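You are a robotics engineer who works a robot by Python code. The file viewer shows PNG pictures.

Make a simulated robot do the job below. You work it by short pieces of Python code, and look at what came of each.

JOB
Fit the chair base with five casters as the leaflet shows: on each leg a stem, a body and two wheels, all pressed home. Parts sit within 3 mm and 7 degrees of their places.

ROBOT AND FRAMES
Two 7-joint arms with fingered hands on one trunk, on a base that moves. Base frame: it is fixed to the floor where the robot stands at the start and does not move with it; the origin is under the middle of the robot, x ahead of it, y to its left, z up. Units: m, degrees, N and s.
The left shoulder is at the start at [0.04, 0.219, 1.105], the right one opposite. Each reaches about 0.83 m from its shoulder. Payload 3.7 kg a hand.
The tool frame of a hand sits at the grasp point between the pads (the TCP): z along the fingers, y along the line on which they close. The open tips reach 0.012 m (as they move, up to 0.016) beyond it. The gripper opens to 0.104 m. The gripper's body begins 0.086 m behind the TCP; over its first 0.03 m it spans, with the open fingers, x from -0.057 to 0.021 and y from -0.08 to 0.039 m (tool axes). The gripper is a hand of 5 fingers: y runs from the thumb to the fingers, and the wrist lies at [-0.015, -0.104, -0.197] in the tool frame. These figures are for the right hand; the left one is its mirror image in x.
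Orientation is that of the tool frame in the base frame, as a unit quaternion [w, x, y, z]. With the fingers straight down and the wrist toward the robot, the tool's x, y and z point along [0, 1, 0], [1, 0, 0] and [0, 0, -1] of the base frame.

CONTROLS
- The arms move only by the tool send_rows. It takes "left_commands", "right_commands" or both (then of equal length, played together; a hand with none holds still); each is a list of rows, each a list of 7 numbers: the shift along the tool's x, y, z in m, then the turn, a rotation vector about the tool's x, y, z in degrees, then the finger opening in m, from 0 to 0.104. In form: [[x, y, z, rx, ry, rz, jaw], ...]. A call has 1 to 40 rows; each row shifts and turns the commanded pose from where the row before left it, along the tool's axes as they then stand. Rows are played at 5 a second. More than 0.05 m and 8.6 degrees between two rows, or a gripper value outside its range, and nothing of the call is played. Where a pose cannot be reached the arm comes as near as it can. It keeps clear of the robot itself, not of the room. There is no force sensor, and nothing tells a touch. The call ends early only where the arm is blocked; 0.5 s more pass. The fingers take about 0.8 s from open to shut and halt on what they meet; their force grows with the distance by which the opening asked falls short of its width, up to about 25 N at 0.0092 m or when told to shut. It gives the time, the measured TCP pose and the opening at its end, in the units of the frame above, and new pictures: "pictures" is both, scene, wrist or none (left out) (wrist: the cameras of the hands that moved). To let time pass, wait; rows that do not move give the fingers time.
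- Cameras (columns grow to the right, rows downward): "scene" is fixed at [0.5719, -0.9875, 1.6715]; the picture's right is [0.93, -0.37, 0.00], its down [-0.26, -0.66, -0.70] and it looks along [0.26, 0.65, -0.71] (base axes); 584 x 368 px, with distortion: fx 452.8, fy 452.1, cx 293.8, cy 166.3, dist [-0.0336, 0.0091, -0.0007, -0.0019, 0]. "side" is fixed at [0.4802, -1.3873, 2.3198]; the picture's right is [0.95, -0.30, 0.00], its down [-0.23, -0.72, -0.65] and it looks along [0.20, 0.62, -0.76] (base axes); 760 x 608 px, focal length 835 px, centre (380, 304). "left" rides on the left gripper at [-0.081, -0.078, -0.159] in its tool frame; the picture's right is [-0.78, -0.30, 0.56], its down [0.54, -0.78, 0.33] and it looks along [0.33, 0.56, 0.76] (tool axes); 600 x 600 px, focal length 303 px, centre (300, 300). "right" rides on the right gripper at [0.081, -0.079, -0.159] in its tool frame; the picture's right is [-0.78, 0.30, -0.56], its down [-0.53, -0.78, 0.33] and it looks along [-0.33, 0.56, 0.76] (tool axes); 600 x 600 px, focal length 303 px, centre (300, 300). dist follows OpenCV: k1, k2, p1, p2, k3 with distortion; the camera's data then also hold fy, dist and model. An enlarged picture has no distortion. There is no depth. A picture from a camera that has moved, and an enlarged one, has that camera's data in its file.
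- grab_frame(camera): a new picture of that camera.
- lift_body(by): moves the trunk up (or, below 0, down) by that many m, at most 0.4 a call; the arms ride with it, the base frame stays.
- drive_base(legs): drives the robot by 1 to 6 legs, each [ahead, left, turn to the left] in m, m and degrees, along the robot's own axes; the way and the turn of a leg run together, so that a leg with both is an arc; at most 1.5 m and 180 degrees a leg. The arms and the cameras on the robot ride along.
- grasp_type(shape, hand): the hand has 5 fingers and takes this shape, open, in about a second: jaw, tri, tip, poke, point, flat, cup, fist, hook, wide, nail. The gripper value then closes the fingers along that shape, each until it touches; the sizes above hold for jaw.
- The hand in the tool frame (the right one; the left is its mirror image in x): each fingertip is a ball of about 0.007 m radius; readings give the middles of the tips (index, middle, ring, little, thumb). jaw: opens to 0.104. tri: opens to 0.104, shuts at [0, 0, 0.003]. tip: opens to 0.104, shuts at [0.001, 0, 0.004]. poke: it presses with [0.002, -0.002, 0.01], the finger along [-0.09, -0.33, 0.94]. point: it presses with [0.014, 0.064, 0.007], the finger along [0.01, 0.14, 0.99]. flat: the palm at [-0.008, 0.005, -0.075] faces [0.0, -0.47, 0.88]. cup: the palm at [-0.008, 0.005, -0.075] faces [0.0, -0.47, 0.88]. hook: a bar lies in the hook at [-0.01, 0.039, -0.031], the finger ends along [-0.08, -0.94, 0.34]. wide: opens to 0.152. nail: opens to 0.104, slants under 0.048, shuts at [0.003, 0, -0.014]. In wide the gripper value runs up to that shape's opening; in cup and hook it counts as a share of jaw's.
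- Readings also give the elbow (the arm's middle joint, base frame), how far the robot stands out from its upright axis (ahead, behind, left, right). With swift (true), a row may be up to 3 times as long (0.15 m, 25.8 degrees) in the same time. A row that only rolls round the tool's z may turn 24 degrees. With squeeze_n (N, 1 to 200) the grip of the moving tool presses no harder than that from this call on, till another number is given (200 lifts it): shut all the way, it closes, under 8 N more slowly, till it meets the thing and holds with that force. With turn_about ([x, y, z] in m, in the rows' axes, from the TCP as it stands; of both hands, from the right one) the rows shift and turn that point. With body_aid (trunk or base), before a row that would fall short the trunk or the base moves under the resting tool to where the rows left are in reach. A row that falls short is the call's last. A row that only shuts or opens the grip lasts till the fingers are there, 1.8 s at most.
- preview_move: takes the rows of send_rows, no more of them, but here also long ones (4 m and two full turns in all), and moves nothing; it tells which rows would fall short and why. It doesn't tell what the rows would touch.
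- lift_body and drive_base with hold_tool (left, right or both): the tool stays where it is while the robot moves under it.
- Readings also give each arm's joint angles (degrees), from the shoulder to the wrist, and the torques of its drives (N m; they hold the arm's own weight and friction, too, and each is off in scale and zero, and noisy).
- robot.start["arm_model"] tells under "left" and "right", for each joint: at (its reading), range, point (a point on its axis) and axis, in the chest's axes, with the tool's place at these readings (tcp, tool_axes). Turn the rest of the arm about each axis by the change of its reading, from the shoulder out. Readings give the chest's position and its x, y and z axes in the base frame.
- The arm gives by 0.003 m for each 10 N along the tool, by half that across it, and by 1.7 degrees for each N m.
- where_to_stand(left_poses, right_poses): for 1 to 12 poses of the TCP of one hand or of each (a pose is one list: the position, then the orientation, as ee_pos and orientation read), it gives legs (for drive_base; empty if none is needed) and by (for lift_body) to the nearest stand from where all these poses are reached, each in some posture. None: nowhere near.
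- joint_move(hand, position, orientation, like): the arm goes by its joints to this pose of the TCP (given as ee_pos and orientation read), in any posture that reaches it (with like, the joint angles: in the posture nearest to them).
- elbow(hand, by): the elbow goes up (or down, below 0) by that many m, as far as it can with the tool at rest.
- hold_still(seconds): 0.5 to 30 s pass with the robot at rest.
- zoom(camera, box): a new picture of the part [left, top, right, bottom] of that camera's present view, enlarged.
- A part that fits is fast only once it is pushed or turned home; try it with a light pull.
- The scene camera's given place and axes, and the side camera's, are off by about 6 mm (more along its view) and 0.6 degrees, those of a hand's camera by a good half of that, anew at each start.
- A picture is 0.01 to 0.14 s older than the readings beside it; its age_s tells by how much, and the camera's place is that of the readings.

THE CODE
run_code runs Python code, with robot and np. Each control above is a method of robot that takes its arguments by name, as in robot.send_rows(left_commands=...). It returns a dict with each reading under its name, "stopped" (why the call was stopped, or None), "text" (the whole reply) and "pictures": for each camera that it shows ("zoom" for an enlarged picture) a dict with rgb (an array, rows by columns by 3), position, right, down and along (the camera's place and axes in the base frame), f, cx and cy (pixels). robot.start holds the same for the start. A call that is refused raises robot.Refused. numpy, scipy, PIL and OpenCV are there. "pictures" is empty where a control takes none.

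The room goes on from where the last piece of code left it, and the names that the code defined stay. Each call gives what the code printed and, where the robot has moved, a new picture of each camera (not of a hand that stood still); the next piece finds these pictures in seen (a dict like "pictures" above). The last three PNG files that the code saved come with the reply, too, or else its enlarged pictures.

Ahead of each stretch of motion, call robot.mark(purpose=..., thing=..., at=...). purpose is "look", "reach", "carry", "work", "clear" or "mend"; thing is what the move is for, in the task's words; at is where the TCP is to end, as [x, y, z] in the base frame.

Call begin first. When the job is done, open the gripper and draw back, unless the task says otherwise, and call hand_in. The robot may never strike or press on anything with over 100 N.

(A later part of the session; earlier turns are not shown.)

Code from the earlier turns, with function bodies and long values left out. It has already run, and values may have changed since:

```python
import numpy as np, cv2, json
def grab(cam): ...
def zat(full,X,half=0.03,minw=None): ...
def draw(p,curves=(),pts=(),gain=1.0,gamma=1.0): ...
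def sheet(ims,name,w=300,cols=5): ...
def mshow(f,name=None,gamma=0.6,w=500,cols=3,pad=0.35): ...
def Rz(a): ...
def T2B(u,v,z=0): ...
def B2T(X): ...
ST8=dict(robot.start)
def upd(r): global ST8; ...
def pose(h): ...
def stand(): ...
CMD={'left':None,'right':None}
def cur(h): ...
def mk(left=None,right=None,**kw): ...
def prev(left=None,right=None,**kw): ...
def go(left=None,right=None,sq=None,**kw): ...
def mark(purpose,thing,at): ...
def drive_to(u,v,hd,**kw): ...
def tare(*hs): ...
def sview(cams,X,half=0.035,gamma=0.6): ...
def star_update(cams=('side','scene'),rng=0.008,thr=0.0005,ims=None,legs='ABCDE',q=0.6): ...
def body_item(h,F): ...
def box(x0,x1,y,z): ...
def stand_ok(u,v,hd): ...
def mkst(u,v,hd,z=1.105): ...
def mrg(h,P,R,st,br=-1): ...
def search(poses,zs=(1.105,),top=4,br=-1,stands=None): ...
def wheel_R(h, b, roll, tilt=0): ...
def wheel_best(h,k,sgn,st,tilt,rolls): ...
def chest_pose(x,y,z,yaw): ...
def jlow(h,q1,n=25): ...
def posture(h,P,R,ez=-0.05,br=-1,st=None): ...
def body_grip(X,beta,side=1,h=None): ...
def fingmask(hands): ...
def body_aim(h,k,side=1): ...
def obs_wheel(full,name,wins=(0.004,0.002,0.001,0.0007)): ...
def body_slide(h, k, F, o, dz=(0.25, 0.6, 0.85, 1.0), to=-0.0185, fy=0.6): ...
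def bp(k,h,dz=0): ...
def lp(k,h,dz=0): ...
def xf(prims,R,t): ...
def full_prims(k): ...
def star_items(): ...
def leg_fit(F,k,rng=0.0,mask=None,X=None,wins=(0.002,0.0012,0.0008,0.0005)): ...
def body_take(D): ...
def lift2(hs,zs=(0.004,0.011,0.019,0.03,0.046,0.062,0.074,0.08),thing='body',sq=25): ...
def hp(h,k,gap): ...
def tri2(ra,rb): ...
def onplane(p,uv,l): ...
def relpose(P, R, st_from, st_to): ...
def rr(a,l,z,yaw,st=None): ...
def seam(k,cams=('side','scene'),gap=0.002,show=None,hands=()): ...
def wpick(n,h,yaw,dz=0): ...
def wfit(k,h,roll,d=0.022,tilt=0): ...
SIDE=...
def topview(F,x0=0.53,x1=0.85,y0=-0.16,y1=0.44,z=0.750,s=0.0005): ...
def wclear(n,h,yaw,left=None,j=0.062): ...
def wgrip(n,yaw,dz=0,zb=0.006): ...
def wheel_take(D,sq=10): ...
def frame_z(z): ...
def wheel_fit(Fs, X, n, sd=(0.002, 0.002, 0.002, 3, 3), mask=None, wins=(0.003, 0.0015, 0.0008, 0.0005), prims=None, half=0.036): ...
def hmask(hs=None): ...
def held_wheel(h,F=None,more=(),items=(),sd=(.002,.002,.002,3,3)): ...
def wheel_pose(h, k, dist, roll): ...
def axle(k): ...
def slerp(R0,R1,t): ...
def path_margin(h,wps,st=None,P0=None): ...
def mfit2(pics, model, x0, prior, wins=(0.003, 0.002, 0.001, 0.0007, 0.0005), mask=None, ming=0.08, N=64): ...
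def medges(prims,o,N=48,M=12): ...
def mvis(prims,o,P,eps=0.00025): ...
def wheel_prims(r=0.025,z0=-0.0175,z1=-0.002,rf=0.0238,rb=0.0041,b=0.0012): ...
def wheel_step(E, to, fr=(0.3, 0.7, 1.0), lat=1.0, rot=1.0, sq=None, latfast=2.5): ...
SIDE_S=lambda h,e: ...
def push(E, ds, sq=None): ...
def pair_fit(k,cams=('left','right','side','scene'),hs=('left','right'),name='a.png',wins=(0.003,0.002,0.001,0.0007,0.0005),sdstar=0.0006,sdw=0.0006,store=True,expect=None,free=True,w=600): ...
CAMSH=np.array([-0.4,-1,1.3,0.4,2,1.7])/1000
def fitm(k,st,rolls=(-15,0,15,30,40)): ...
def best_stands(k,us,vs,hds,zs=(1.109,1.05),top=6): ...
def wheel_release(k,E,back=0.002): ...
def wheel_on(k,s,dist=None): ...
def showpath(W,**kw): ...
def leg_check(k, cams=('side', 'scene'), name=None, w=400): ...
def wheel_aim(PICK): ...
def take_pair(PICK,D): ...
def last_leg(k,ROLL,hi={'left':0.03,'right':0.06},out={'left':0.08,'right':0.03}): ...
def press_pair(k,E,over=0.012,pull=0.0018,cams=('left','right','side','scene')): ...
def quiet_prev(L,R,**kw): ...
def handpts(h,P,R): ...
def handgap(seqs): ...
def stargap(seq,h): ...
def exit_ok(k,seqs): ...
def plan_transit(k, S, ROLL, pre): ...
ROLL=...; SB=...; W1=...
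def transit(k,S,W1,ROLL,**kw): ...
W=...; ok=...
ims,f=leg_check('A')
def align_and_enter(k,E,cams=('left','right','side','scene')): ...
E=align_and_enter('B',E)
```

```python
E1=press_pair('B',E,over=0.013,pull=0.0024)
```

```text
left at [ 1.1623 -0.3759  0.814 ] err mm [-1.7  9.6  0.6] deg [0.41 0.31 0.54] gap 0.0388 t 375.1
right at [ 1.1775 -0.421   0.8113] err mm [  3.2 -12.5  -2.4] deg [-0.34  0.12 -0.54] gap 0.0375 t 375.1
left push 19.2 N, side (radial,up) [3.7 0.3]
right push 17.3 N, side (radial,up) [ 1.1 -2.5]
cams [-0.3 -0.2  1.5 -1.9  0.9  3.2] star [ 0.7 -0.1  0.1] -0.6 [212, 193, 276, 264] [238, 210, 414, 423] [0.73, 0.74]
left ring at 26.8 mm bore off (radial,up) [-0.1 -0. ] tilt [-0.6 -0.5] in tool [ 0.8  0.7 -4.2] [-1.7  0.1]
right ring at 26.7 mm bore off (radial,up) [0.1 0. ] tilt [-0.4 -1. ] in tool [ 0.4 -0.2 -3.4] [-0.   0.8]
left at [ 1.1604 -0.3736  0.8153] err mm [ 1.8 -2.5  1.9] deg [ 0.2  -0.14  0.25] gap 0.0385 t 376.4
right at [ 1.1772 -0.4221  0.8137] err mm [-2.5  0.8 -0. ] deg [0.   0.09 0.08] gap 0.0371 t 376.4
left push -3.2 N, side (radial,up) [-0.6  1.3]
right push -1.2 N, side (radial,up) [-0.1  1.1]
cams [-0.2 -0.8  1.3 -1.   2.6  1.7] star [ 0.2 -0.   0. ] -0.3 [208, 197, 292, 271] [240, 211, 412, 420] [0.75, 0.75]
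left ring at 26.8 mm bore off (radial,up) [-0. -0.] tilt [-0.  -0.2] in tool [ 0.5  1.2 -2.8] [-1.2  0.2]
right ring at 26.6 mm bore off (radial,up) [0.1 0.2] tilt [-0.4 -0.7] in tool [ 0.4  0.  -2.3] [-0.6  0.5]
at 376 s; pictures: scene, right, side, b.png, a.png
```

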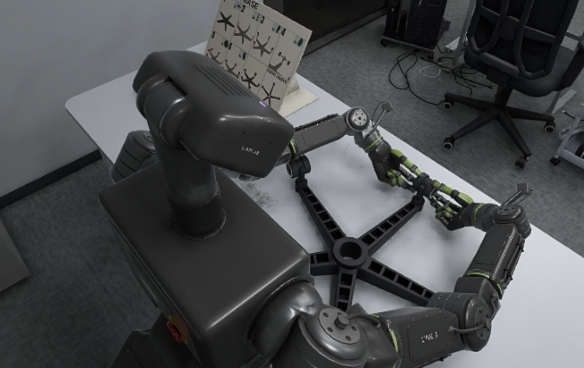

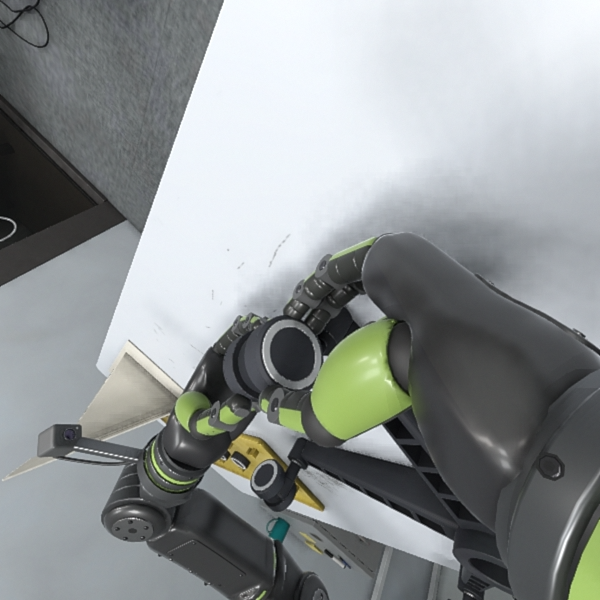

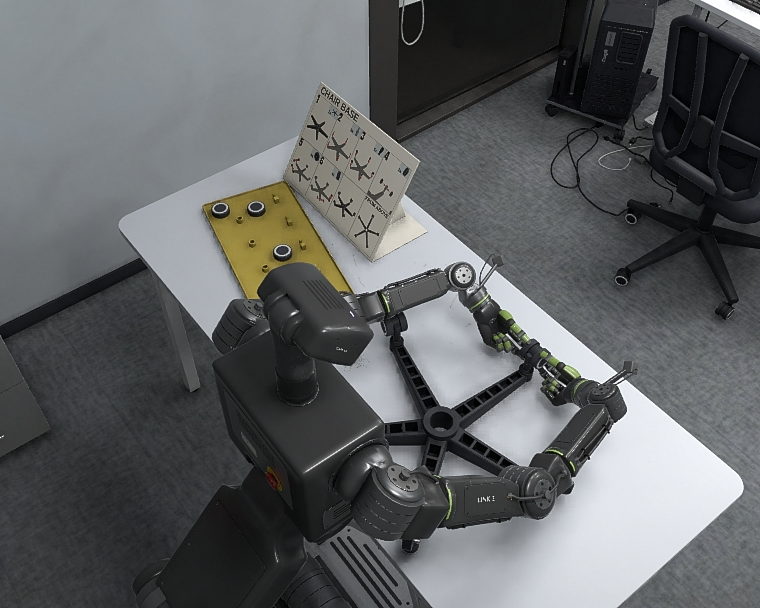

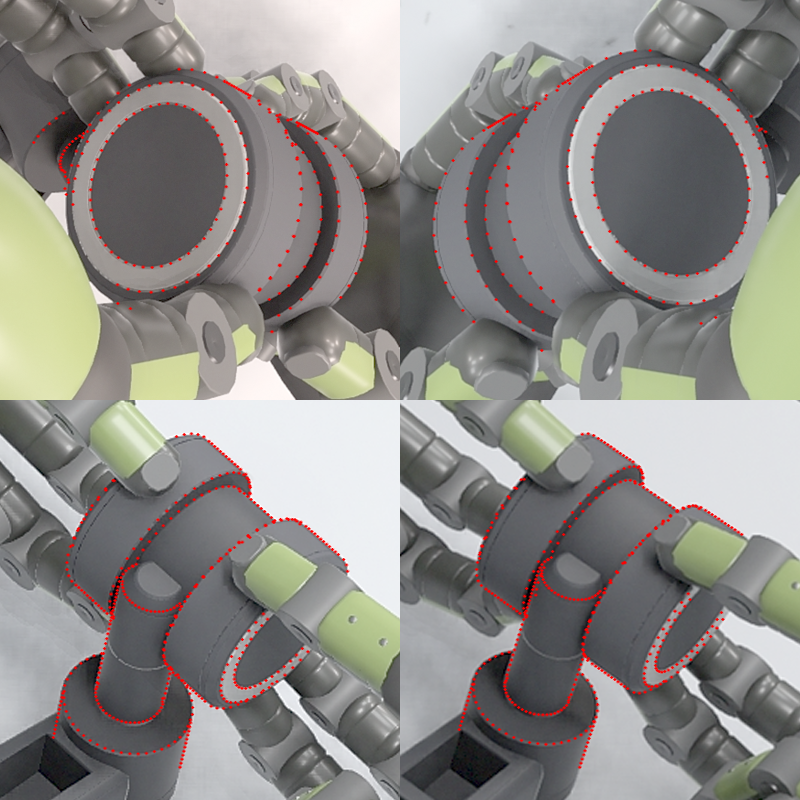

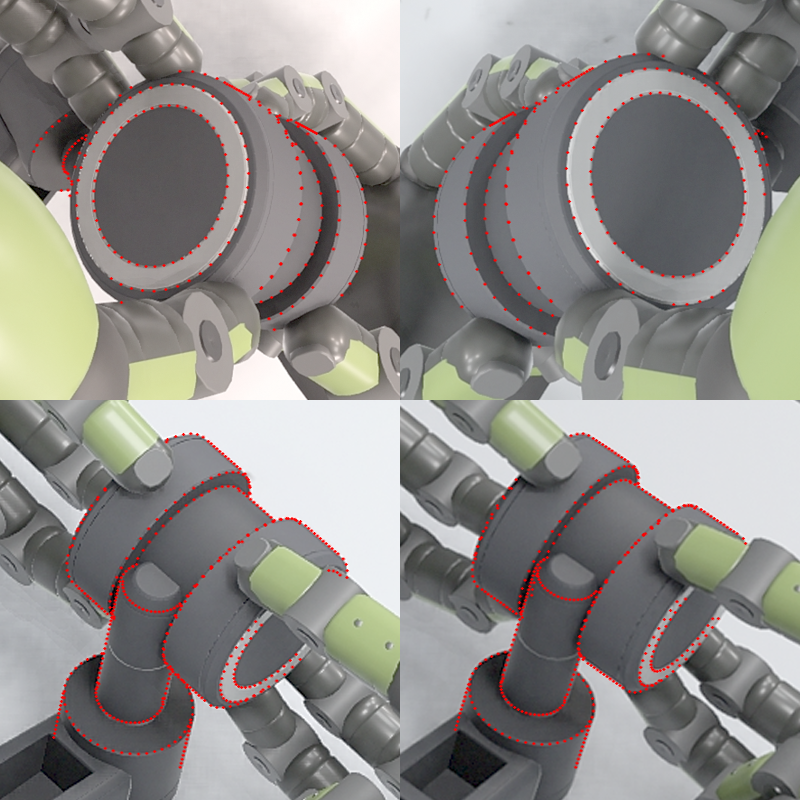

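```python
wheel_release('B',E1,back=0.0022)
sts=[(u,v,hd) for u in(0.12,0.16,0.2,0.24,0.28) for v in np.arange(-0.48,-0.15,0.04) for hd in range(10,70,10)]; sts=[s for s in sts if stand_ok(*s)]
def pick_stands(pr,yr,pl,yl,top=8):
    out=[]
    for s in sts:
        st=mkst(*s,1.107); b=[]
        for h,n,ys in(('right',pr,yr),('left',pl,yl)):
            b.append(max((round(min(mrg(*wpick(n,h,y,dz),st) for dz in(0,0.09))),y) for y in ys))
        if min(b[0][0],b[1][0])>=28: out.append((round(float(s[1]),2),s[0],s[2],b))
    out.sort(); return out[:top]
print('C',pick_stands('wf1',(20,40),'wf4',(-20,0,50)))
print('D',pick_stands('wf2',(20,50),'wn4',(-48,)))
print('C2',pick_stands('wf1',(20,40),'wn4',(-48,)))
print('D2',pick_stands('wf2',(20,50),'wf4',(-20,0,50)))
sheet(sview(['side','scene'],axle('B')[0],0.05),'a.png',400,2)
```

```text
left at [ 1.1605 -0.3738  0.8153] err mm [ 1.1 -0.7  1.9] deg [0.26 0.05 0.09] gap 0.0385 t 376.9
right at [ 1.1775 -0.4219  0.814 ] err mm [-1.5 -1.1  0.3] deg [-0.08  0.07  0.08] gap 0.0372 t 376.9
left at [ 1.1608 -0.3735  0.8147] err mm [ 1.4 -0.4  1.3] deg [ 0.19 -0.06  0.17] gap 0.0566 t 378.2
right at [ 1.1782 -0.4211  0.8142] err mm [-0.8 -0.3  0.5] deg [-0.    0.17  0.  ] gap 0.0571 t 378.2
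C [(-0.48, 0.28, 50, [(28, 40), (40, 50)]), (-0.44, 0.24, 50, [(36, 40), (33, 50)]), (-0.44, 0.28, 50, [(33, 40), (49, 50)]), (-0.44, 0.28, 60, [(32, 40), (31, 50)]), (-0.4, 0.2, 40, [(32, 40), (44, 50)]), (-0.4, 0.24, 40, [(32, 40), (56, 50)]), (-0.4, 0.24, 50, [(36, 40), (43, 50)]), (-0.4, 0.28, 40, [(30, 40), (55, 50)])]
D [(-0.36, 0.28, 40, [(28, 50), (35, -48)]), (-0.32, 0.24, 40, [(36, 50), (34, -48)]), (-0.32, 0.28, 40, [(35, 50), (40, -48)]), (-0.32, 0.28, 50, [(35, 50), (32, -48)]), (-0.28, 0.16, 30, [(28, 50), (29, -48)]), (-0.28, 0.2, 30, [(30, 50), (42, -48)]), (-0.28, 0.2, 40, [(43, 50), (28, -48)]), (-0.28, 0.24, 30, [(31, 50), (43, -48)])]
C2 [(-0.36, 0.28, 40, [(35, 40), (35, -48)]), (-0.32, 0.2, 30, [(35, 40), (35, -48)]), (-0.32, 0.24, 30, [(35, 40), (40, -48)]), (-0.32, 0.24, 40, [(33, 40), (34, -48)]), (-0.32, 0.28, 30, [(33, 40), (41, -48)]), (-0.32, 0.28, 40, [(30, 20), (40, -48)]), (-0.28, 0.16, 20, [(28, 40), (41, -48)]), (-0.28, 0.16, 30, [(41, 40), (29, -48)])]
D2 [(-0.44, 0.28, 60, [(38, 50), (31, 50)]), (-0.4, 0.24, 50, [(34, 50), (43, 50)]), (-0.4, 0.28, 50, [(33, 50), (54, 50)]), (-0.4, 0.28, 60, [(39, 50), (37, 50)]), (-0.36, 0.2, 40, [(28, 50), (50, 50)]), (-0.36, 0.2, 50, [(42, 50), (32, 50)]), (-0.36, 0.24, 40, [(28, 50), (53, 50)]), (-0.36, 0.24, 50, [(41, 50), (45, 50)])]
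at 378 s; pictures: scene, right, left, side, a.png
```

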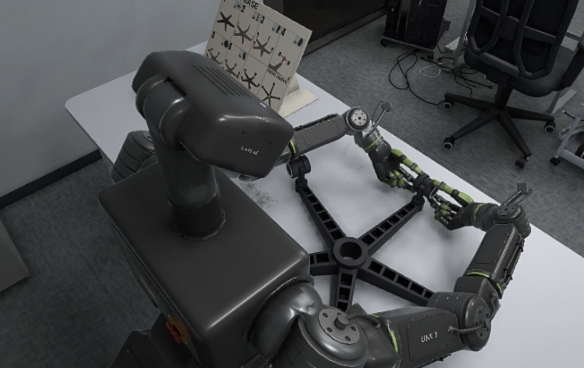

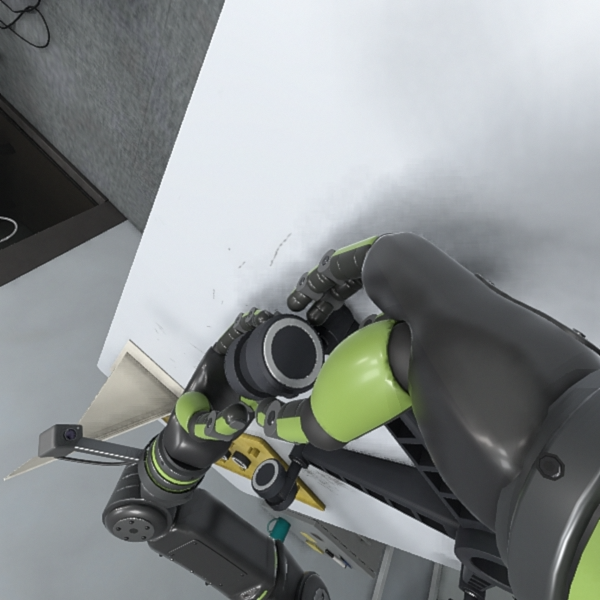

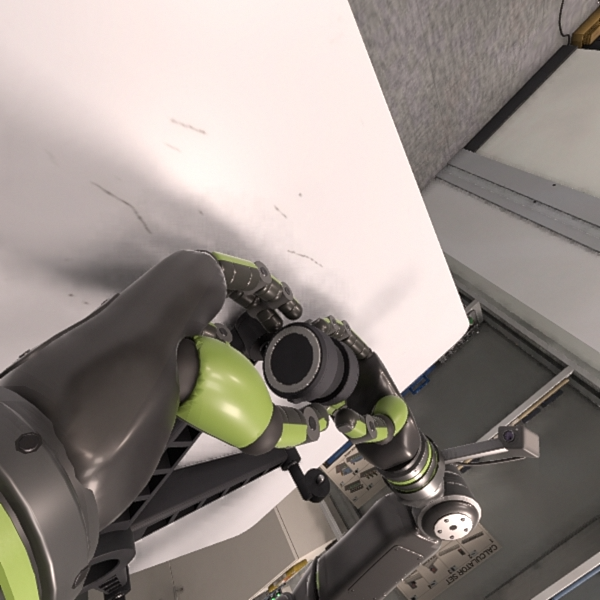

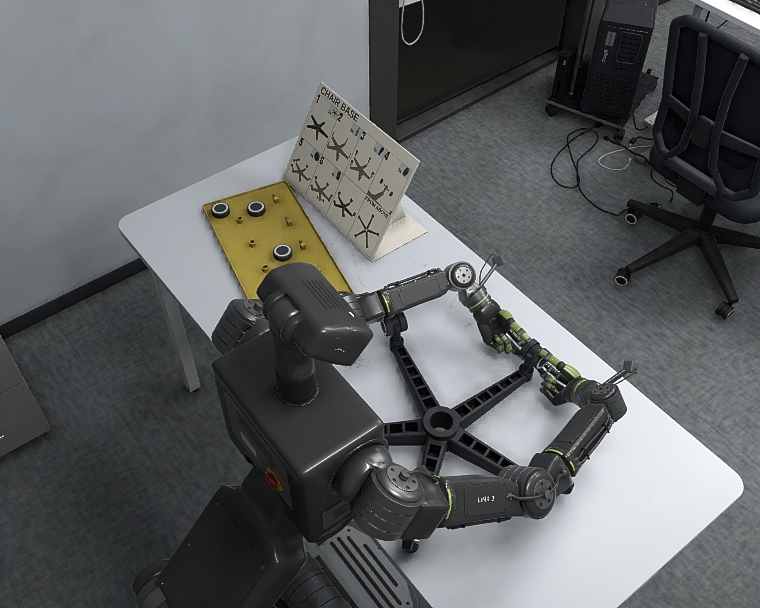

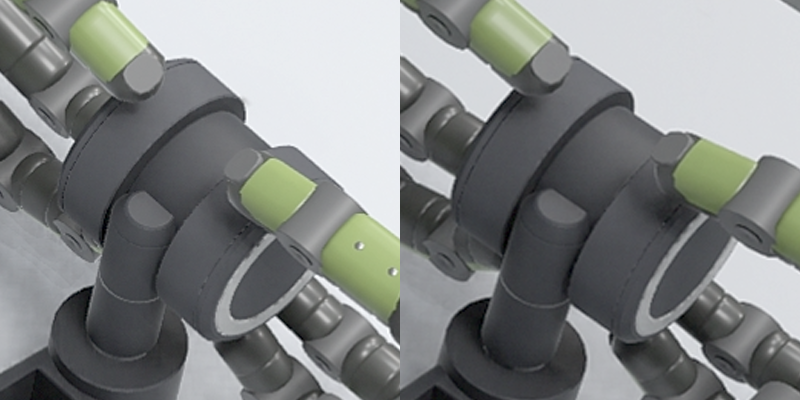

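```python
def sweep(S,ends):
    S2=mkst(*S,1.107); S1=stand(); x0,y0,h0,_=S1; out={h:[] for h in ends}; lf={h:[] for h in ends}
    d=Rz(-h0)@np.array([S2[0]-x0,S2[1]-y0,0]); th=np.radians(S2[2]-h0); Vm=lambda t:np.eye(2) if abs(t)<1e-4 else np.array([[np.sin(t),np.cos(t)-1],[1-np.cos(t),np.sin(t)]])/t
    al=np.linalg.solve(Vm(th),d[:2]); oks=[]
    for t in np.linspace(0,1,16):
        p=Rz(h0)@np.r_[Vm(th*t)@al*t,0]+[x0,y0,0]; st=(p[0],p[1],h0+np.degrees(th*t),0); uv=B2T(p); oks.append((round(float(uv[0]),2),round(float(uv[1]),2),bool(stand_ok(uv[0],uv[1],st[2]))))
        for h in ends:
            P,R=relpose(ends[h][0],ends[h][1],S1,st); out[h]+=stargap([(P,R,0)],h); A,ra=handpts(h,P,R); U=np.array([B2T(x) for x in A])
            lf[h].append(int((np.hypot(np.maximum(0.89-U[:,0],0),np.maximum(-0.27-U[:,1],0))-ra).min()*1000))
    print('drive: star',{h:min(v) for h,v in out.items()},'leaflet',{h:min(v) for h,v in lf.items()},'max u',max(o[0] for o in oks),'bad',[o for o in oks if not o[2]])
def plan_return(k,S,PICK,pre):
    # pre[h]: list of (ahead,left,z,yaw rel. to the heading, share of the turn back to fingers down)
    C,a=axle(k); S2=mkst(*S,1.107); S1=stand(); W1={}; Wall={}
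    for h,(n,y) in PICK.items():
        s=SIDE[k][h]; P0,R0=cur(h); Rm=rr(0,0,0,pre[h][0][3])[1]
        W1[h]=[(P0+s*a*0.047,R0,0.058),(P0+s*a*0.062+[0,0,0.055],slerp(R0,Rm,0.06),0.06)]+[(rr(x,l,z,0)[0],slerp(R0,rr(0,0,0,yy)[1],t),0.06) for x,l,z,yy,t in pre[h]]
        P1,R1=wgrip(n,y,0.026,0.0037); Wall[h]=W1[h]+[relpose(P,R1,S2,S1)+(0.06,) for P in(P1+[0,0,0.04],P1)]
        print(h,'pick at',(Rz(-S2[2])@(P1-[S2[0],S2[1],0])).round(3),y-S2[2],'clear',round(wclear(n,h,y,None,0.057)*1000),path_margin(h,Wall[h]))
    r=prev(W1['left'],W1['right']); seqs=showpath(W1); print('hands',handgap(seqs)); print({h:stargap(seqs[h],h) for h in seqs}); ok=exit_ok(k,seqs)
    print(quiet_prev(Wall['left'],Wall['right'],v=0.048,w=8.3)); sweep(S,{h:W1[h][-1] for h in W1})
    return W1,ok and 'every row' in r['text']
T1=(0.24,-0.29,34); PICK={'right':('wf2',55),'left':('wn4',-48)}
W1,ok=plan_return('B',T1,PICK,{'left':[(0.55,0.17,0.90,0,0.5),(0.48,0.27,0.895,-10,1.0)],'right':[(0.55,-0.13,0.915,5,0.5),(0.49,-0.02,0.905,15,1.0)]})
```

```text
right pick at [0.504 0.067 0.785] 21 clear 17 [26, 30, 40, 50, 53, 52, 51, 48, 42, 37, 40, 38, 36, 35]
left pick at [0.517 0.311 0.785] -82 clear 5 [34, 41, 51, 54, 53, 48, 38, 29, 34, 45, 55, 46, 44, 44]
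20 rows: every row is in reach
left fingertips at the last pose, as now bent (base frame): [[0.971, -0.186, 0.892], [0.968, -0.168, 0.892], [0.924, -0.159, 0.953], [0.922, -0.147, 0.96], [0.9, -0.189, 0.892]]
right fingertips at the last pose, as now bent (base frame): [[1.065, -0.424, 0.901], [1.074, -0.439, 0.901], [1.049, -0.477, 0.962], [1.055, -0.487, 0.968], [1.011, -0.472, 0.902]]
[0.07, 0.12, 0.16, 0.18, 0.2, 0.22, 0.24, 0.26, 0.28, 0.29, 0.3, 0.3, 0.3, 0.3, 0.29, 0.29, 0.29, 0.29, 0.29, 0.29]
hands [7, 59, 99, 120, 140, 159, 178, 197, 216, 232, 237, 237, 219, 190, 165, 143, 125, 113, 108, 106]
{'left': [-33, -7, 18, 40, 56, 73, 90, 107, 118, 108, 95, 83, 72, 61, 51, 43, 36, 32, 30, 29], 'right': [-32, -6, 19, 37, 47, 56, 67, 77, 88, 95, 92, 84, 78, 72, 69, 69, 70, 74, 77, 78]}
left out [ 0. 10. 36. 56. 69. 83. 98.] aside [ 0.  1.  7. 33. 55. 64. 73.] at 15 mm: 2.0
right out [-0. 10. 36. 56. 64. 69. 73.] aside [ 0.  1.  7. 34. 57. 68. 79.] at 15 mm: 2.0
(True, 28, 'every row is in reach')
drive: star {'right': 26, 'left': 29} leaflet {'right': 76, 'left': 54} max u 0.33 bad []
at 378 s; pictures: scene, side
```

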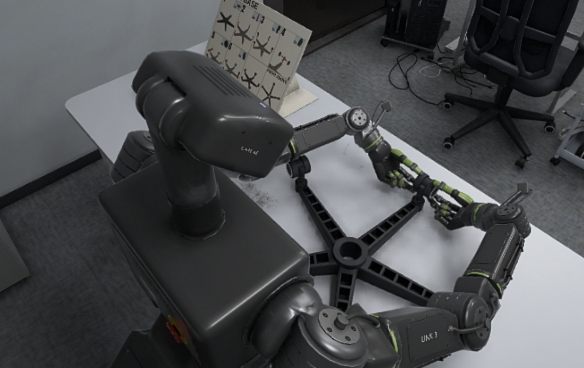

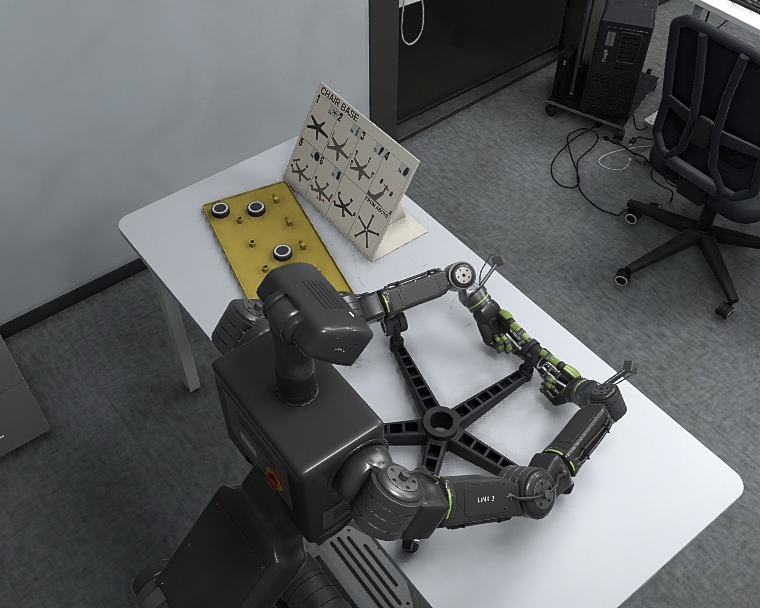

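```python
def to_tray(S,W1,PICK,checks=''):
    mark('clear','wheels',W1['right'][-1][0]); go(W1['left'],W1['right']); print(ST8['left_elbow'],ST8['right_elbow'])
    if min(ST8['left_elbow'][2],ST8['right_elbow'][2])<0.93: print('elbow low'); return None
    mark('reach','wheels',wgrip(*PICK['right'])[0]); drive_to(*S); W={}
    for h,(n,y) in PICK.items():
        P,R=wgrip(n,y,0.026,0.0037); W[h]=[(P+[0,0,0.04],slerp(cur(h)[1],R,0.85),0.06),(P,R,0.06)]
    r=prev(W['left'],W['right'],dec=5); print('hands',handgap(mk(W['left'],W['right'],dec=5)[0]))
    if 'every row' not in r['text']: return None
    go(W['left'],W['right'],dec=5); D=wheel_aim(PICK); ims=[]
    for h in PICK:
        P,R=pose(h); ims.append(draw(zat(grab(h),P+R@[0,0,0.02],0.055),gamma=0.6))
    for k in checks: ims+=leg_check(k)[0]
    sheet(ims,'a.png',330,6); return D
if ok: D=to_tray(T1,W1,PICK,'BE')
```

```text
left at [ 0.9351 -0.1823  0.895 ] err mm [ 0.2 -0.8  0. ] deg [-0.   -0.   -0.16] gap 0.0592 t 383.1
right at [ 1.0406 -0.4526  0.9049] err mm [-1.3 -1.4 -0.1] deg [ 0.15 -0.21  0.06] gap 0.059 t 383.1
[0.5667, -0.0823, 1.0073] [0.9936, -0.8112, 1.0327]
stand uv [ 0.2418 -0.2826  1.1072] 33.7
14 rows: every row is in reach
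left fingertips at the last pose, as now bent (base frame): [[0.598, 0.324, 0.782], [0.611, 0.337, 0.782], [0.594, 0.379, 0.842], [0.601, 0.388, 0.848], [0.555, 0.386, 0.783]]
right fingertips at the last pose, as now bent (base frame): [[0.718, 0.181, 0.781], [0.732, 0.171, 0.781], [0.721, 0.127, 0.841], [0.729, 0.119, 0.846], [0.683, 0.116, 0.782]]
hands [106, 111, 118, 126, 134, 142, 151, 151, 146, 144, 142, 141, 140, 140]
left at [0.5801 0.357  0.7868] err mm [0.4 0.3 1.5] deg [ 0.02 -0.36 -0.27] gap 0.0592 t 389.7
right at [0.7045 0.1459 0.7848] err mm [-0.2 -1.  -0.6] deg [-0.51 -0.08 -0.17] gap 0.059 t 389.7
right wf1(0.3,-0.3) wf2(0.1,-0.3) wf4(0.2,-0.5)
left wn4(-0.7,-0.4)
right wf2 move [  1.1   0.9 -25.6]
left wn4 move [ -0.6  -1.  -28.1]
B leg shift [ 0.2 -0.3] yaw off radial -0.7 body lift 0.4 wheel rings [26.9 26.9] [316, 296] [479, 483]
E leg shift [0.6 0.6] yaw off radial 0.8 body lift 0.0 wheel rings [26.7 26.6] [335, 329] [406, 402]
at 390 s; pictures: scene, right, left, side, a.png
```

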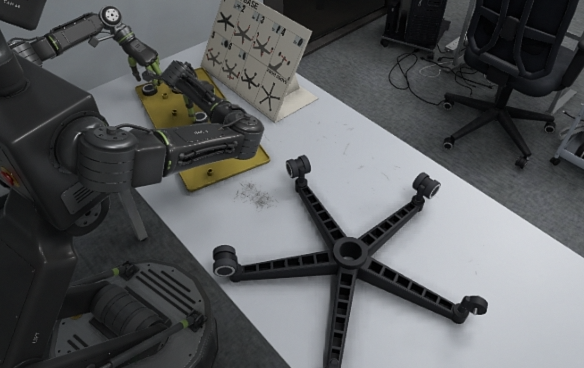

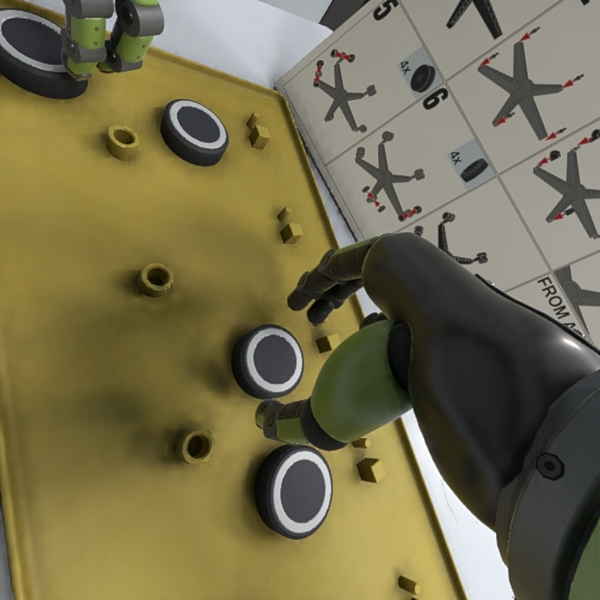

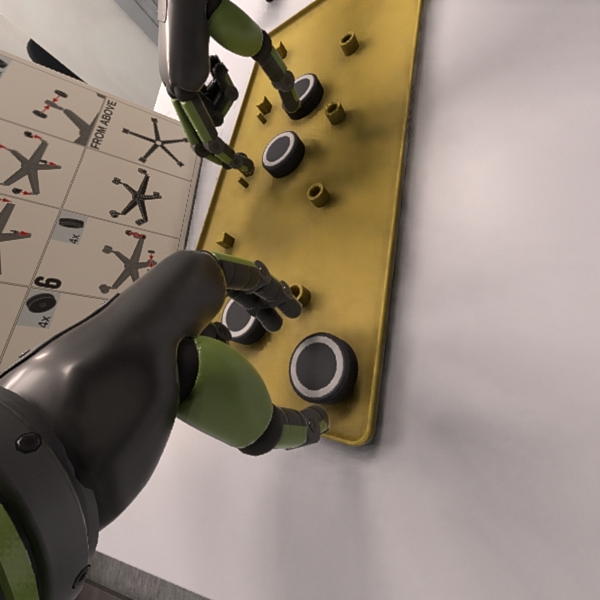

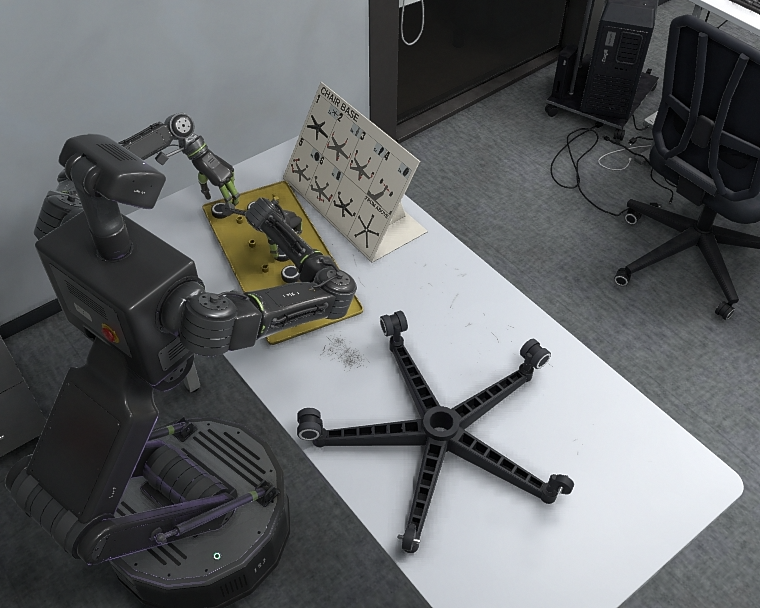

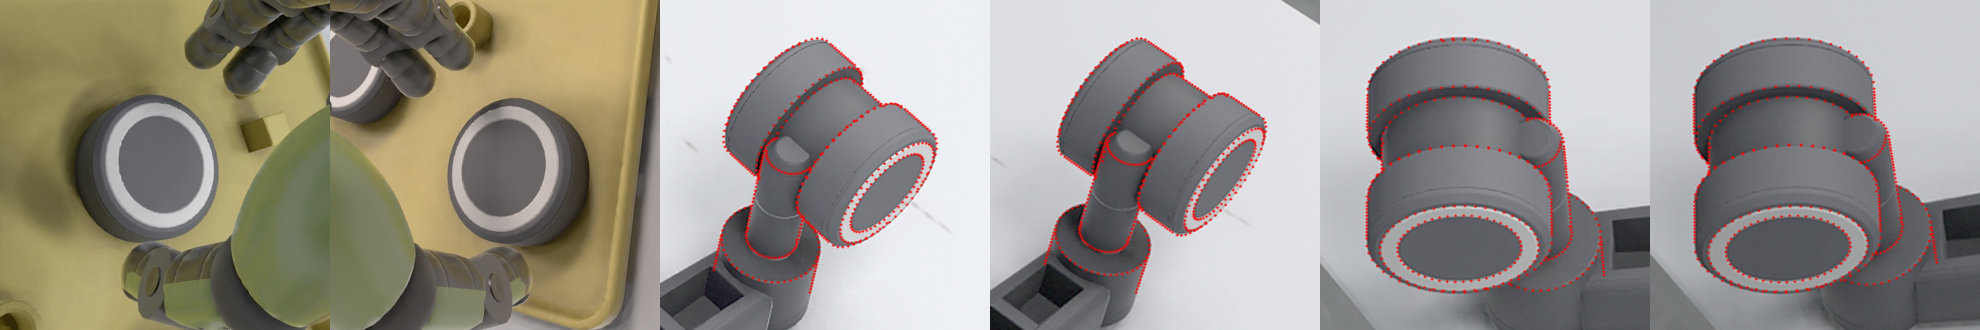

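```python
for h in D: D[h][2]-=0.0006
take_pair(PICK,D)
for S in((0.30,-0.86,-20),(0.30,-0.82,-20),(0.31,-0.84,-16),(0.28,-0.84,-26)):
    st=mkst(*S,1.107); print(S,stand_ok(*S),[(h,[round(min(mrg(h,*wheel_pose(h,'C',d,ro),st) for d in(0.012,0.075))) for ro in(-15,0,15,25,33)]) for h in('left','right')])
SC=(0.30,-0.85,-20); ROLL={'left':28,'right':0}
W1,ok=plan_transit('C',SC,ROLL,{'left':[(0,0,0.05,0.25),(0.50,0.25,0.90,-30,0.1),(0.48,0.02,0.925,-25,0.5)],'right':[(0,0,0.06,0.2),(0.49,-0.06,0.905,0,0.15),(0.47,-0.27,0.925,-15,0.55)]})
```

```text
right at [0.7047 0.1469 0.7593] err mm [-1.1 -0.9  0.1] deg [-0.18  0.18  0.09] gap 0.044 t 392.2
left at [0.5798 0.3566 0.7576] err mm [0.7 0.9 0.9] deg [ 0.08 -0.21 -0.16] gap 0.0446 t 392.2
right [[9.0, 29.2, 4.6], [-8.4, 28.7, 3.3], [0.0, -30.1, 3.1]]
left [[-9.2, 28.8, 4.4], [9.1, 29.8, 3.5], [-0.6, -29.5, 3.5]]
right at [0.7052 0.1483 0.8025] err mm [-0.6  0.5 -0.7] deg [-0.29  0.21  0.2 ] gap 0.0379 t 393.7
left at [0.5787 0.3568 0.8008] err mm [-0.4  1.1  0.1] deg [ 0.08 -0.21 -0.16] gap 0.0383 t 393.7
right ring centre in tool [ 0.68  0.22 -4.83] tilt [0.76 0.87] 116 141 sd [0.23 0.08 0.38] [0.33 0.43]
left ring centre in tool [ 0.1   0.2  -5.63] tilt [0.28 0.68] 113 150 sd [0.35 0.07 0.5 ] [0.35 0.44]
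(0.3, -0.86, -20) True [('left', [-99, -99, 23, 27, 29]), ('right', [36, 36, 33, 32, 28])]
(0.3, -0.82, -20) True [('left', [-99, -99, -99, 19, 23]), ('right', [25, 38, 35, 32, 28])]
(0.31, -0.84, -16) False [('left', [-99, -99, 13, 21, 25]), ('right', [36, 32, 29, 29, 28])]
(0.28, -0.84, -26) True [('left', [-99, -99, 19, 25, 28]), ('right', [17, 30, 30, 29, 28])]
left fit at [0.504 0.191 0.815] [46, 50, 54, 47, 43, 44, 48, 53, 49, 42, 31, 28, 31, 31]
right fit at [0.468 0.12  0.815] [36, 39, 39, 35, 33, 33, 36, 36, 30, 25, 26, 32, 39, 41]
17 rows: every row is in reach
left fingertips at the last pose, as now bent (base frame): [[0.74, 0.101, 0.914], [0.729, 0.113, 0.904], [0.704, 0.161, 0.961], [0.697, 0.172, 0.958], [0.69, 0.088, 0.938]]
right fingertips at the last pose, as now bent (base frame): [[0.889, -0.143, 0.906], [0.878, -0.157, 0.899], [0.878, -0.207, 0.958], [0.873, -0.219, 0.957], [0.845, -0.14, 0.944]]
[0.24, 0.25, 0.26, 0.27, 0.29, 0.31, 0.32, 0.34, 0.35, 0.35, 0.34, 0.33, 0.32, 0.31, 0.3, 0.29, 0.29]
hands [140, 145, 161, 182, 192, 201, 212, 228, 244, 255, 263, 270, 258, 246, 236, 230, 228]
{'left': 309, 'right': 47}
(True, 25, 'every row is in reach')
drive: star {'left': 49, 'right': 40} leaflet {'left': 20, 'right': 177} [(0.24, -0.28, True), (0.27, -0.33, True), (0.29, -0.38, True), (0.31, -0.43, True), (0.33, -0.48, True), (0.34, -0.53, True), (0.34, -0.59, True), (0.34, -0.64, False), (0.34, -0.69, False), (0.33, -0.75, False), (0.32, -0.8, False), (0.3, -0.85, True)]
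at 394 s; pictures: scene, right, left, side, a.png
```

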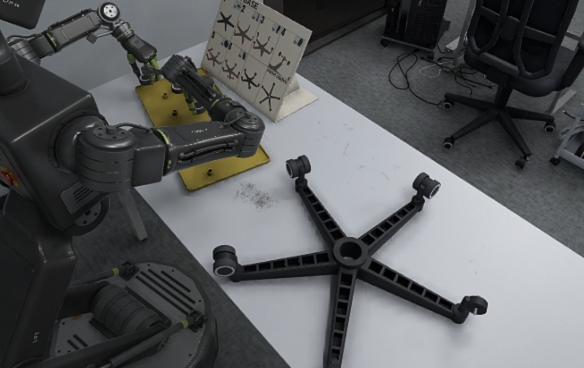

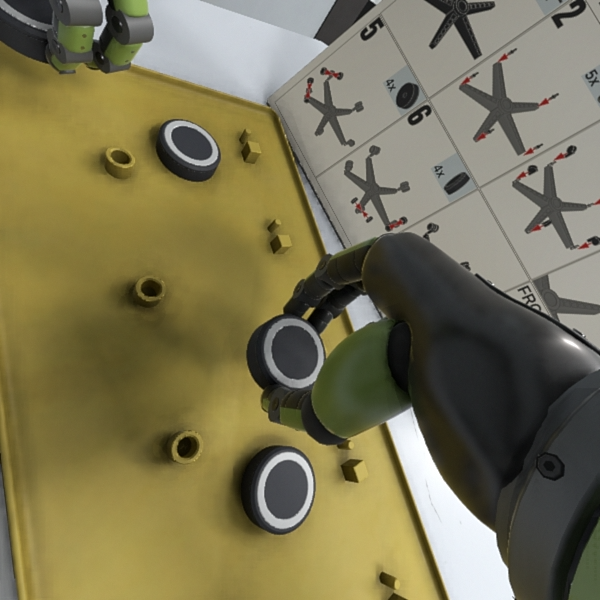

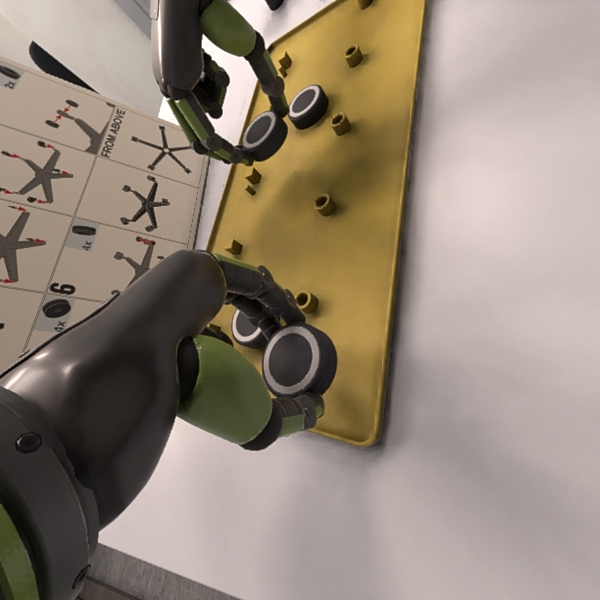

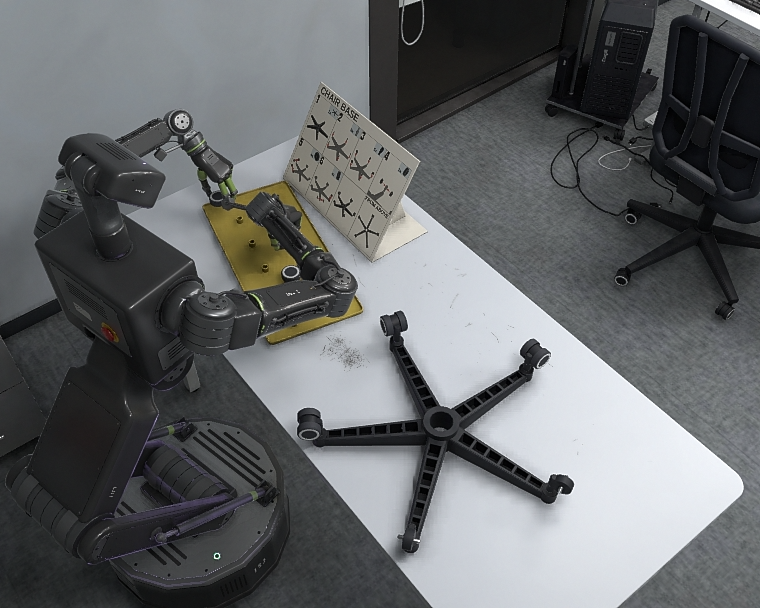

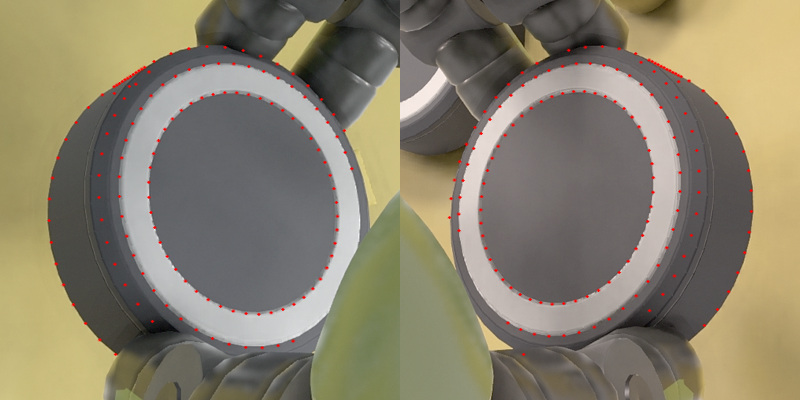

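```python
Vm=lambda t:np.eye(2) if abs(t)<1e-4 else np.array([[np.sin(t),np.cos(t)-1],[1-np.cos(t),np.sin(t)]])/t
def legs_for(Ss):
    x,y,h,_=stand(); legs=[]; path=[]
    for S in Ss:
        d=Rz(-h)@(T2B(S[0],S[1])-[x,y,0]); th=np.radians(S[2]-h); al=np.linalg.solve(Vm(th),d[:2]); legs.append([float(al[0]),float(al[1]),float(S[2]-h)])
        for t in np.linspace(0,1,12): p=Rz(h)@np.r_[Vm(th*t)@al*t,0]+[x,y,0]; path.append((p[0],p[1],h+np.degrees(th*t),0))
        x,y,h=path[-1][:3]
    return legs,path
LEAF=np.array([T2B(0.89+0.33*(z-0.742),v,z) for z in np.linspace(0.742,1.01,10) for v in np.linspace(-0.27,0.17,16)])
def leafgap(h,P,R):
    A,ra=handpts(h,P,R); return int((np.linalg.norm(A[:,None]-LEAF[None],axis=2).min(1)-ra).min()*1000)
def sweep(Ss,ends):
    Ss=Ss if isinstance(Ss,list) else [Ss]; legs,path=legs_for(Ss); S1=stand(); out={h:[] for h in ends}; lf={h:[] for h in ends}; oks=[]
    for st in path:
        uv=B2T(np.array([st[0],st[1],0])); oks.append((round(float(uv[0]),2),round(float(uv[1]),2),bool(stand_ok(uv[0],uv[1],st[2]))))
        for h in ends: P,R=relpose(ends[h][0],ends[h][1],S1,st); out[h]+=stargap([(P,R,0)],h); lf[h].append(leafgap(h,P,R))
    print('drive: star',{h:min(v) for h,v in out.items()},'leaflet',{h:min(v) for h,v in lf.items()},'max u',max(o[0] for o in oks),'bad',[o for o in oks if not o[2]])
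def drive_via(Ss):
    r=upd(robot.drive_base(legs=legs_for(Ss if isinstance(Ss,list) else [Ss])[0])); CMD['left']=CMD['right']=None
    s=stand(); print('stand uv',B2T(np.array([s[0],s[1],s[3]])),round(s[2],1),r.get('stopped')); return r
def plan_transit(k,Ss,ROLL,pre):
    S=Ss[-1]; S2=mkst(*S,1.107); S1=stand(); C,a=axle(k); W1={}; Wall={}
    for h in('left','right'):
        s=SIDE[k][h]; P0,R0=cur(h); P1,R1=wheel_pose(h,k,0.045,ROLL[h]); Rf=relpose(P1,R1,S2,S1)[1]; first=pre[h][0]
        W1[h]=[(P0+np.array(first[:3]),slerp(R0,rr(0,0,0,pre[h][1][3])[1],first[3]),0)]+[(rr(x,l,z,0)[0],slerp(rr(0,0,0,y)[1],Rf,t),0) for x,l,z,y,t in pre[h][1:]]
        Wall[h]=W1[h]+[relpose(P,R1,S2,S1)+(0,) for P in(P1+s*a*0.04+[0,0,0.05],P1+s*a*0.024,P1)]
        print(h,'fit at',(Rz(-S2[2])@(P1-[S2[0],S2[1],0])).round(3),path_margin(h,Wall[h]))
    r=prev(W1['left'],W1['right']); seqs=showpath(W1); print('hands',handgap(seqs)); print('star',{h:min(stargap(seqs[h],h)) for h in seqs},'leaflet',{h:min(leafgap(h,*p[:2]) for p in seqs[h]) for h in seqs})
    print(quiet_prev(Wall['left'],Wall['right'],v=0.048,w=8.3)); sweep(Ss,{h:W1[h][-1] for h in W1})
    return W1,'every row' in r['text']
def transit(k,Ss,W1,ROLL,**kw):
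    mark('carry','wheels',wheel_pose('right',k,0.0265,ROLL['right'])[0]); go(W1['left'],W1['right']); print(ST8['left_elbow'],ST8['right_elbow'])
    if min(ST8['left_elbow'][2],ST8['right_elbow'][2])<0.92: print('elbow low'); return None,False
    drive_via(Ss); star_update(('side','scene'),rng=0.003,q=0.55); ims=[]
    for h in('left','right'): ims+=mshow(held_wheel(h),w=300,pad=0.15)
    sheet(ims,'a.png',300,2); W,ok=last_leg(k,ROLL,**kw); seqs,_=mk(W['left'],W['right'],dec=6); print({h:stargap(seqs[h],h) for h in seqs}); print(ST8['left_elbow'],ST8['right_elbow']); return W,ok
SC=[(0.25,-0.56,4),(0.295,-0.85,-20)]
W1,ok=plan_transit('C',SC,ROLL,{'left':[(0,0,0.05,0.25),(0.49,0.30,0.895,-30,0.1),(0.45,0.24,0.92,-25,0.45)],'right':[(0,0,0.06,0.2),(0.49,0.0,0.905,0,0.15),(0.45,-0.04,0.925,-15,0.55)]})
```

```text
left fit at [0.508 0.194 0.815] [46, 50, 55, 49, 44, 46, 47, 47, 42, 35, 29, 28, 31, 31]
right fit at [0.472 0.123 0.815] [36, 37, 41, 41, 38, 35, 32, 28, 25, 18, 29, 34, 40, 41]
17 rows: every row is in reach
left fingertips at the last pose, as now bent (base frame): [[0.594, 0.268, 0.91], [0.584, 0.281, 0.9], [0.558, 0.325, 0.961], [0.552, 0.336, 0.958], [0.543, 0.255, 0.932]]
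right fingertips at the last pose, as now bent (base frame): [[0.744, 0.038, 0.906], [0.734, 0.024, 0.899], [0.734, -0.027, 0.958], [0.728, -0.039, 0.957], [0.701, 0.041, 0.943]]
[0.24, 0.24, 0.25, 0.26, 0.28, 0.29, 0.3, 0.31, 0.31, 0.31, 0.3, 0.3, 0.29, 0.29, 0.28, 0.28, 0.28]
hands [140, 144, 157, 174, 181, 186, 193, 199, 206, 215, 227, 240, 234, 227, 222, 219, 218]
star {'left': 522, 'right': 178} leaflet {'left': 199, 'right': 141}
(True, 24, 'every row is in reach')
drive: star {'left': 37, 'right': 32} leaflet {'left': 109, 'right': 189} max u 0.3 bad []
at 394 s; pictures: scene, side
```

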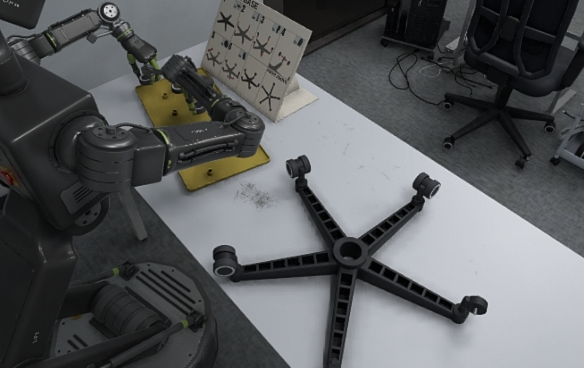

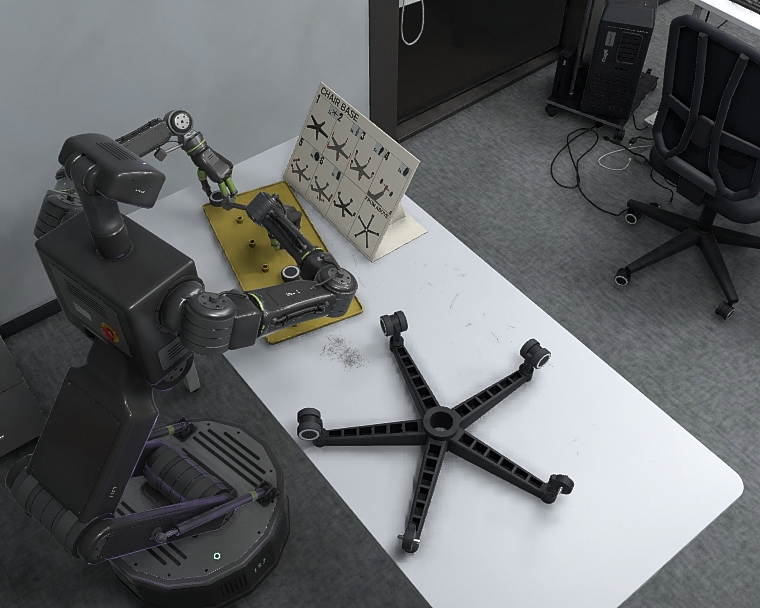

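```python
if ok: W,ok=transit('C',SC,W1,ROLL,hi={'left':0.06,'right':0.035},out={'left':0.035,'right':0.06})
```

```text
left at [0.5674 0.2688 0.9203] err mm [0.6 2.6 0.3] deg [ 0.17 -0.07  0.  ] gap 0.0382 t 397.5
right at [0.7212 0.0334 0.9257] err mm [-0.8  0.3  0.7] deg [-0.28  0.23  0.1 ] gap 0.0381 t 397.5
[0.225, 0.3244, 1.0189] [0.7544, -0.3398, 0.9541]
stand uv [ 0.2986 -0.8489  1.1068] -19.2 None
side A [1.1 0.2] 110 486 x | side B [ 0.4 -0.1] 266 471  | side C [-0.1 -0. ] 221 300  | side D [-0.3  0.6] 179 275  | side E [-1.7 -2.7] 87 407 x | scene A [1.1 0.7] 89 477 x | scene B [ 0.5 -0.1] 274 476  | scene C [-0.   0.1] 218 300  | scene E [ 0.4 -2.3] 61 403 x | 
star moved [0.9 0.5 0.1 0.7 0.9] turn -0.11 resid [0.  0.1 0.1 0.  0.1]
left ring centre in tool [ 0.66  0.7  -5.06] tilt [0.37 0.7 ] 131 154 sd [0.06 0.06 0.48] [0.32 0.37]
right ring centre in tool [ 0.63  0.45 -3.54] tilt [ 0.08 -0.  ] 129 144 sd [0.05 0.18 0.42] [0.36 0.39]
left [47, 47, 44, 42, 39, 37, 34, 32, 30, 28, 29, 31, 32, 32]
right [29, 29, 28, 26, 25, 24, 21, 24, 27, 28, 32, 37, 40, 40]
14 rows: every row is in reach
left fingertips at the last pose, as now bent (base frame): [[1.124, -0.706, 0.797], [1.113, -0.694, 0.788], [1.144, -0.625, 0.81], [1.14, -0.614, 0.805], [1.1, -0.68, 0.842]]
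right fingertips at the last pose, as now bent (base frame): [[1.061, -0.747, 0.788], [1.048, -0.734, 0.788], [0.987, -0.77, 0.82], [0.975, -0.765, 0.821], [1.054, -0.741, 0.845]]
[0.27, 0.26, 0.25, 0.24, 0.22, 0.21, 0.2, 0.19, 0.17, 0.15, 0.13, 0.1, 0.09, 0.08]
left [(63, -72, 919), (64, -65, 914), (65, -55, 909), (67, -46, 903), (68, -36, 898), (70, -27, 892), (71, -18, 886), (73, -8, 880), (72, -2, 868), (67, 0, 847), (59, 0, 830), (49, 0, 821), (42, 0, 817), (39, 0, 815)]
right [(181, 52, 922), (174, 47, 915), (164, 40, 906), (153, 33, 897), (143, 27, 888), (133, 20, 879), (123, 13, 870), (113, 7, 860), (101, 2, 850), (84, 0, 836), (67, 0, 825), (53, 0, 819), (44, 0, 816), (41, 0, 815)]
{'left': [71, 65, 58, 52, 46, 42, 38, 35, 28, 13, 0, -12, -19, -22], 'right': [155, 144, 130, 115, 101, 87, 74, 60, 45, 25, 6, -8, -17, -20]}
[0.9154, -0.3091, 1.0161] [0.7101, -1.1336, 0.9579]
at 401 s; pictures: scene, right, left, side, a.png
```

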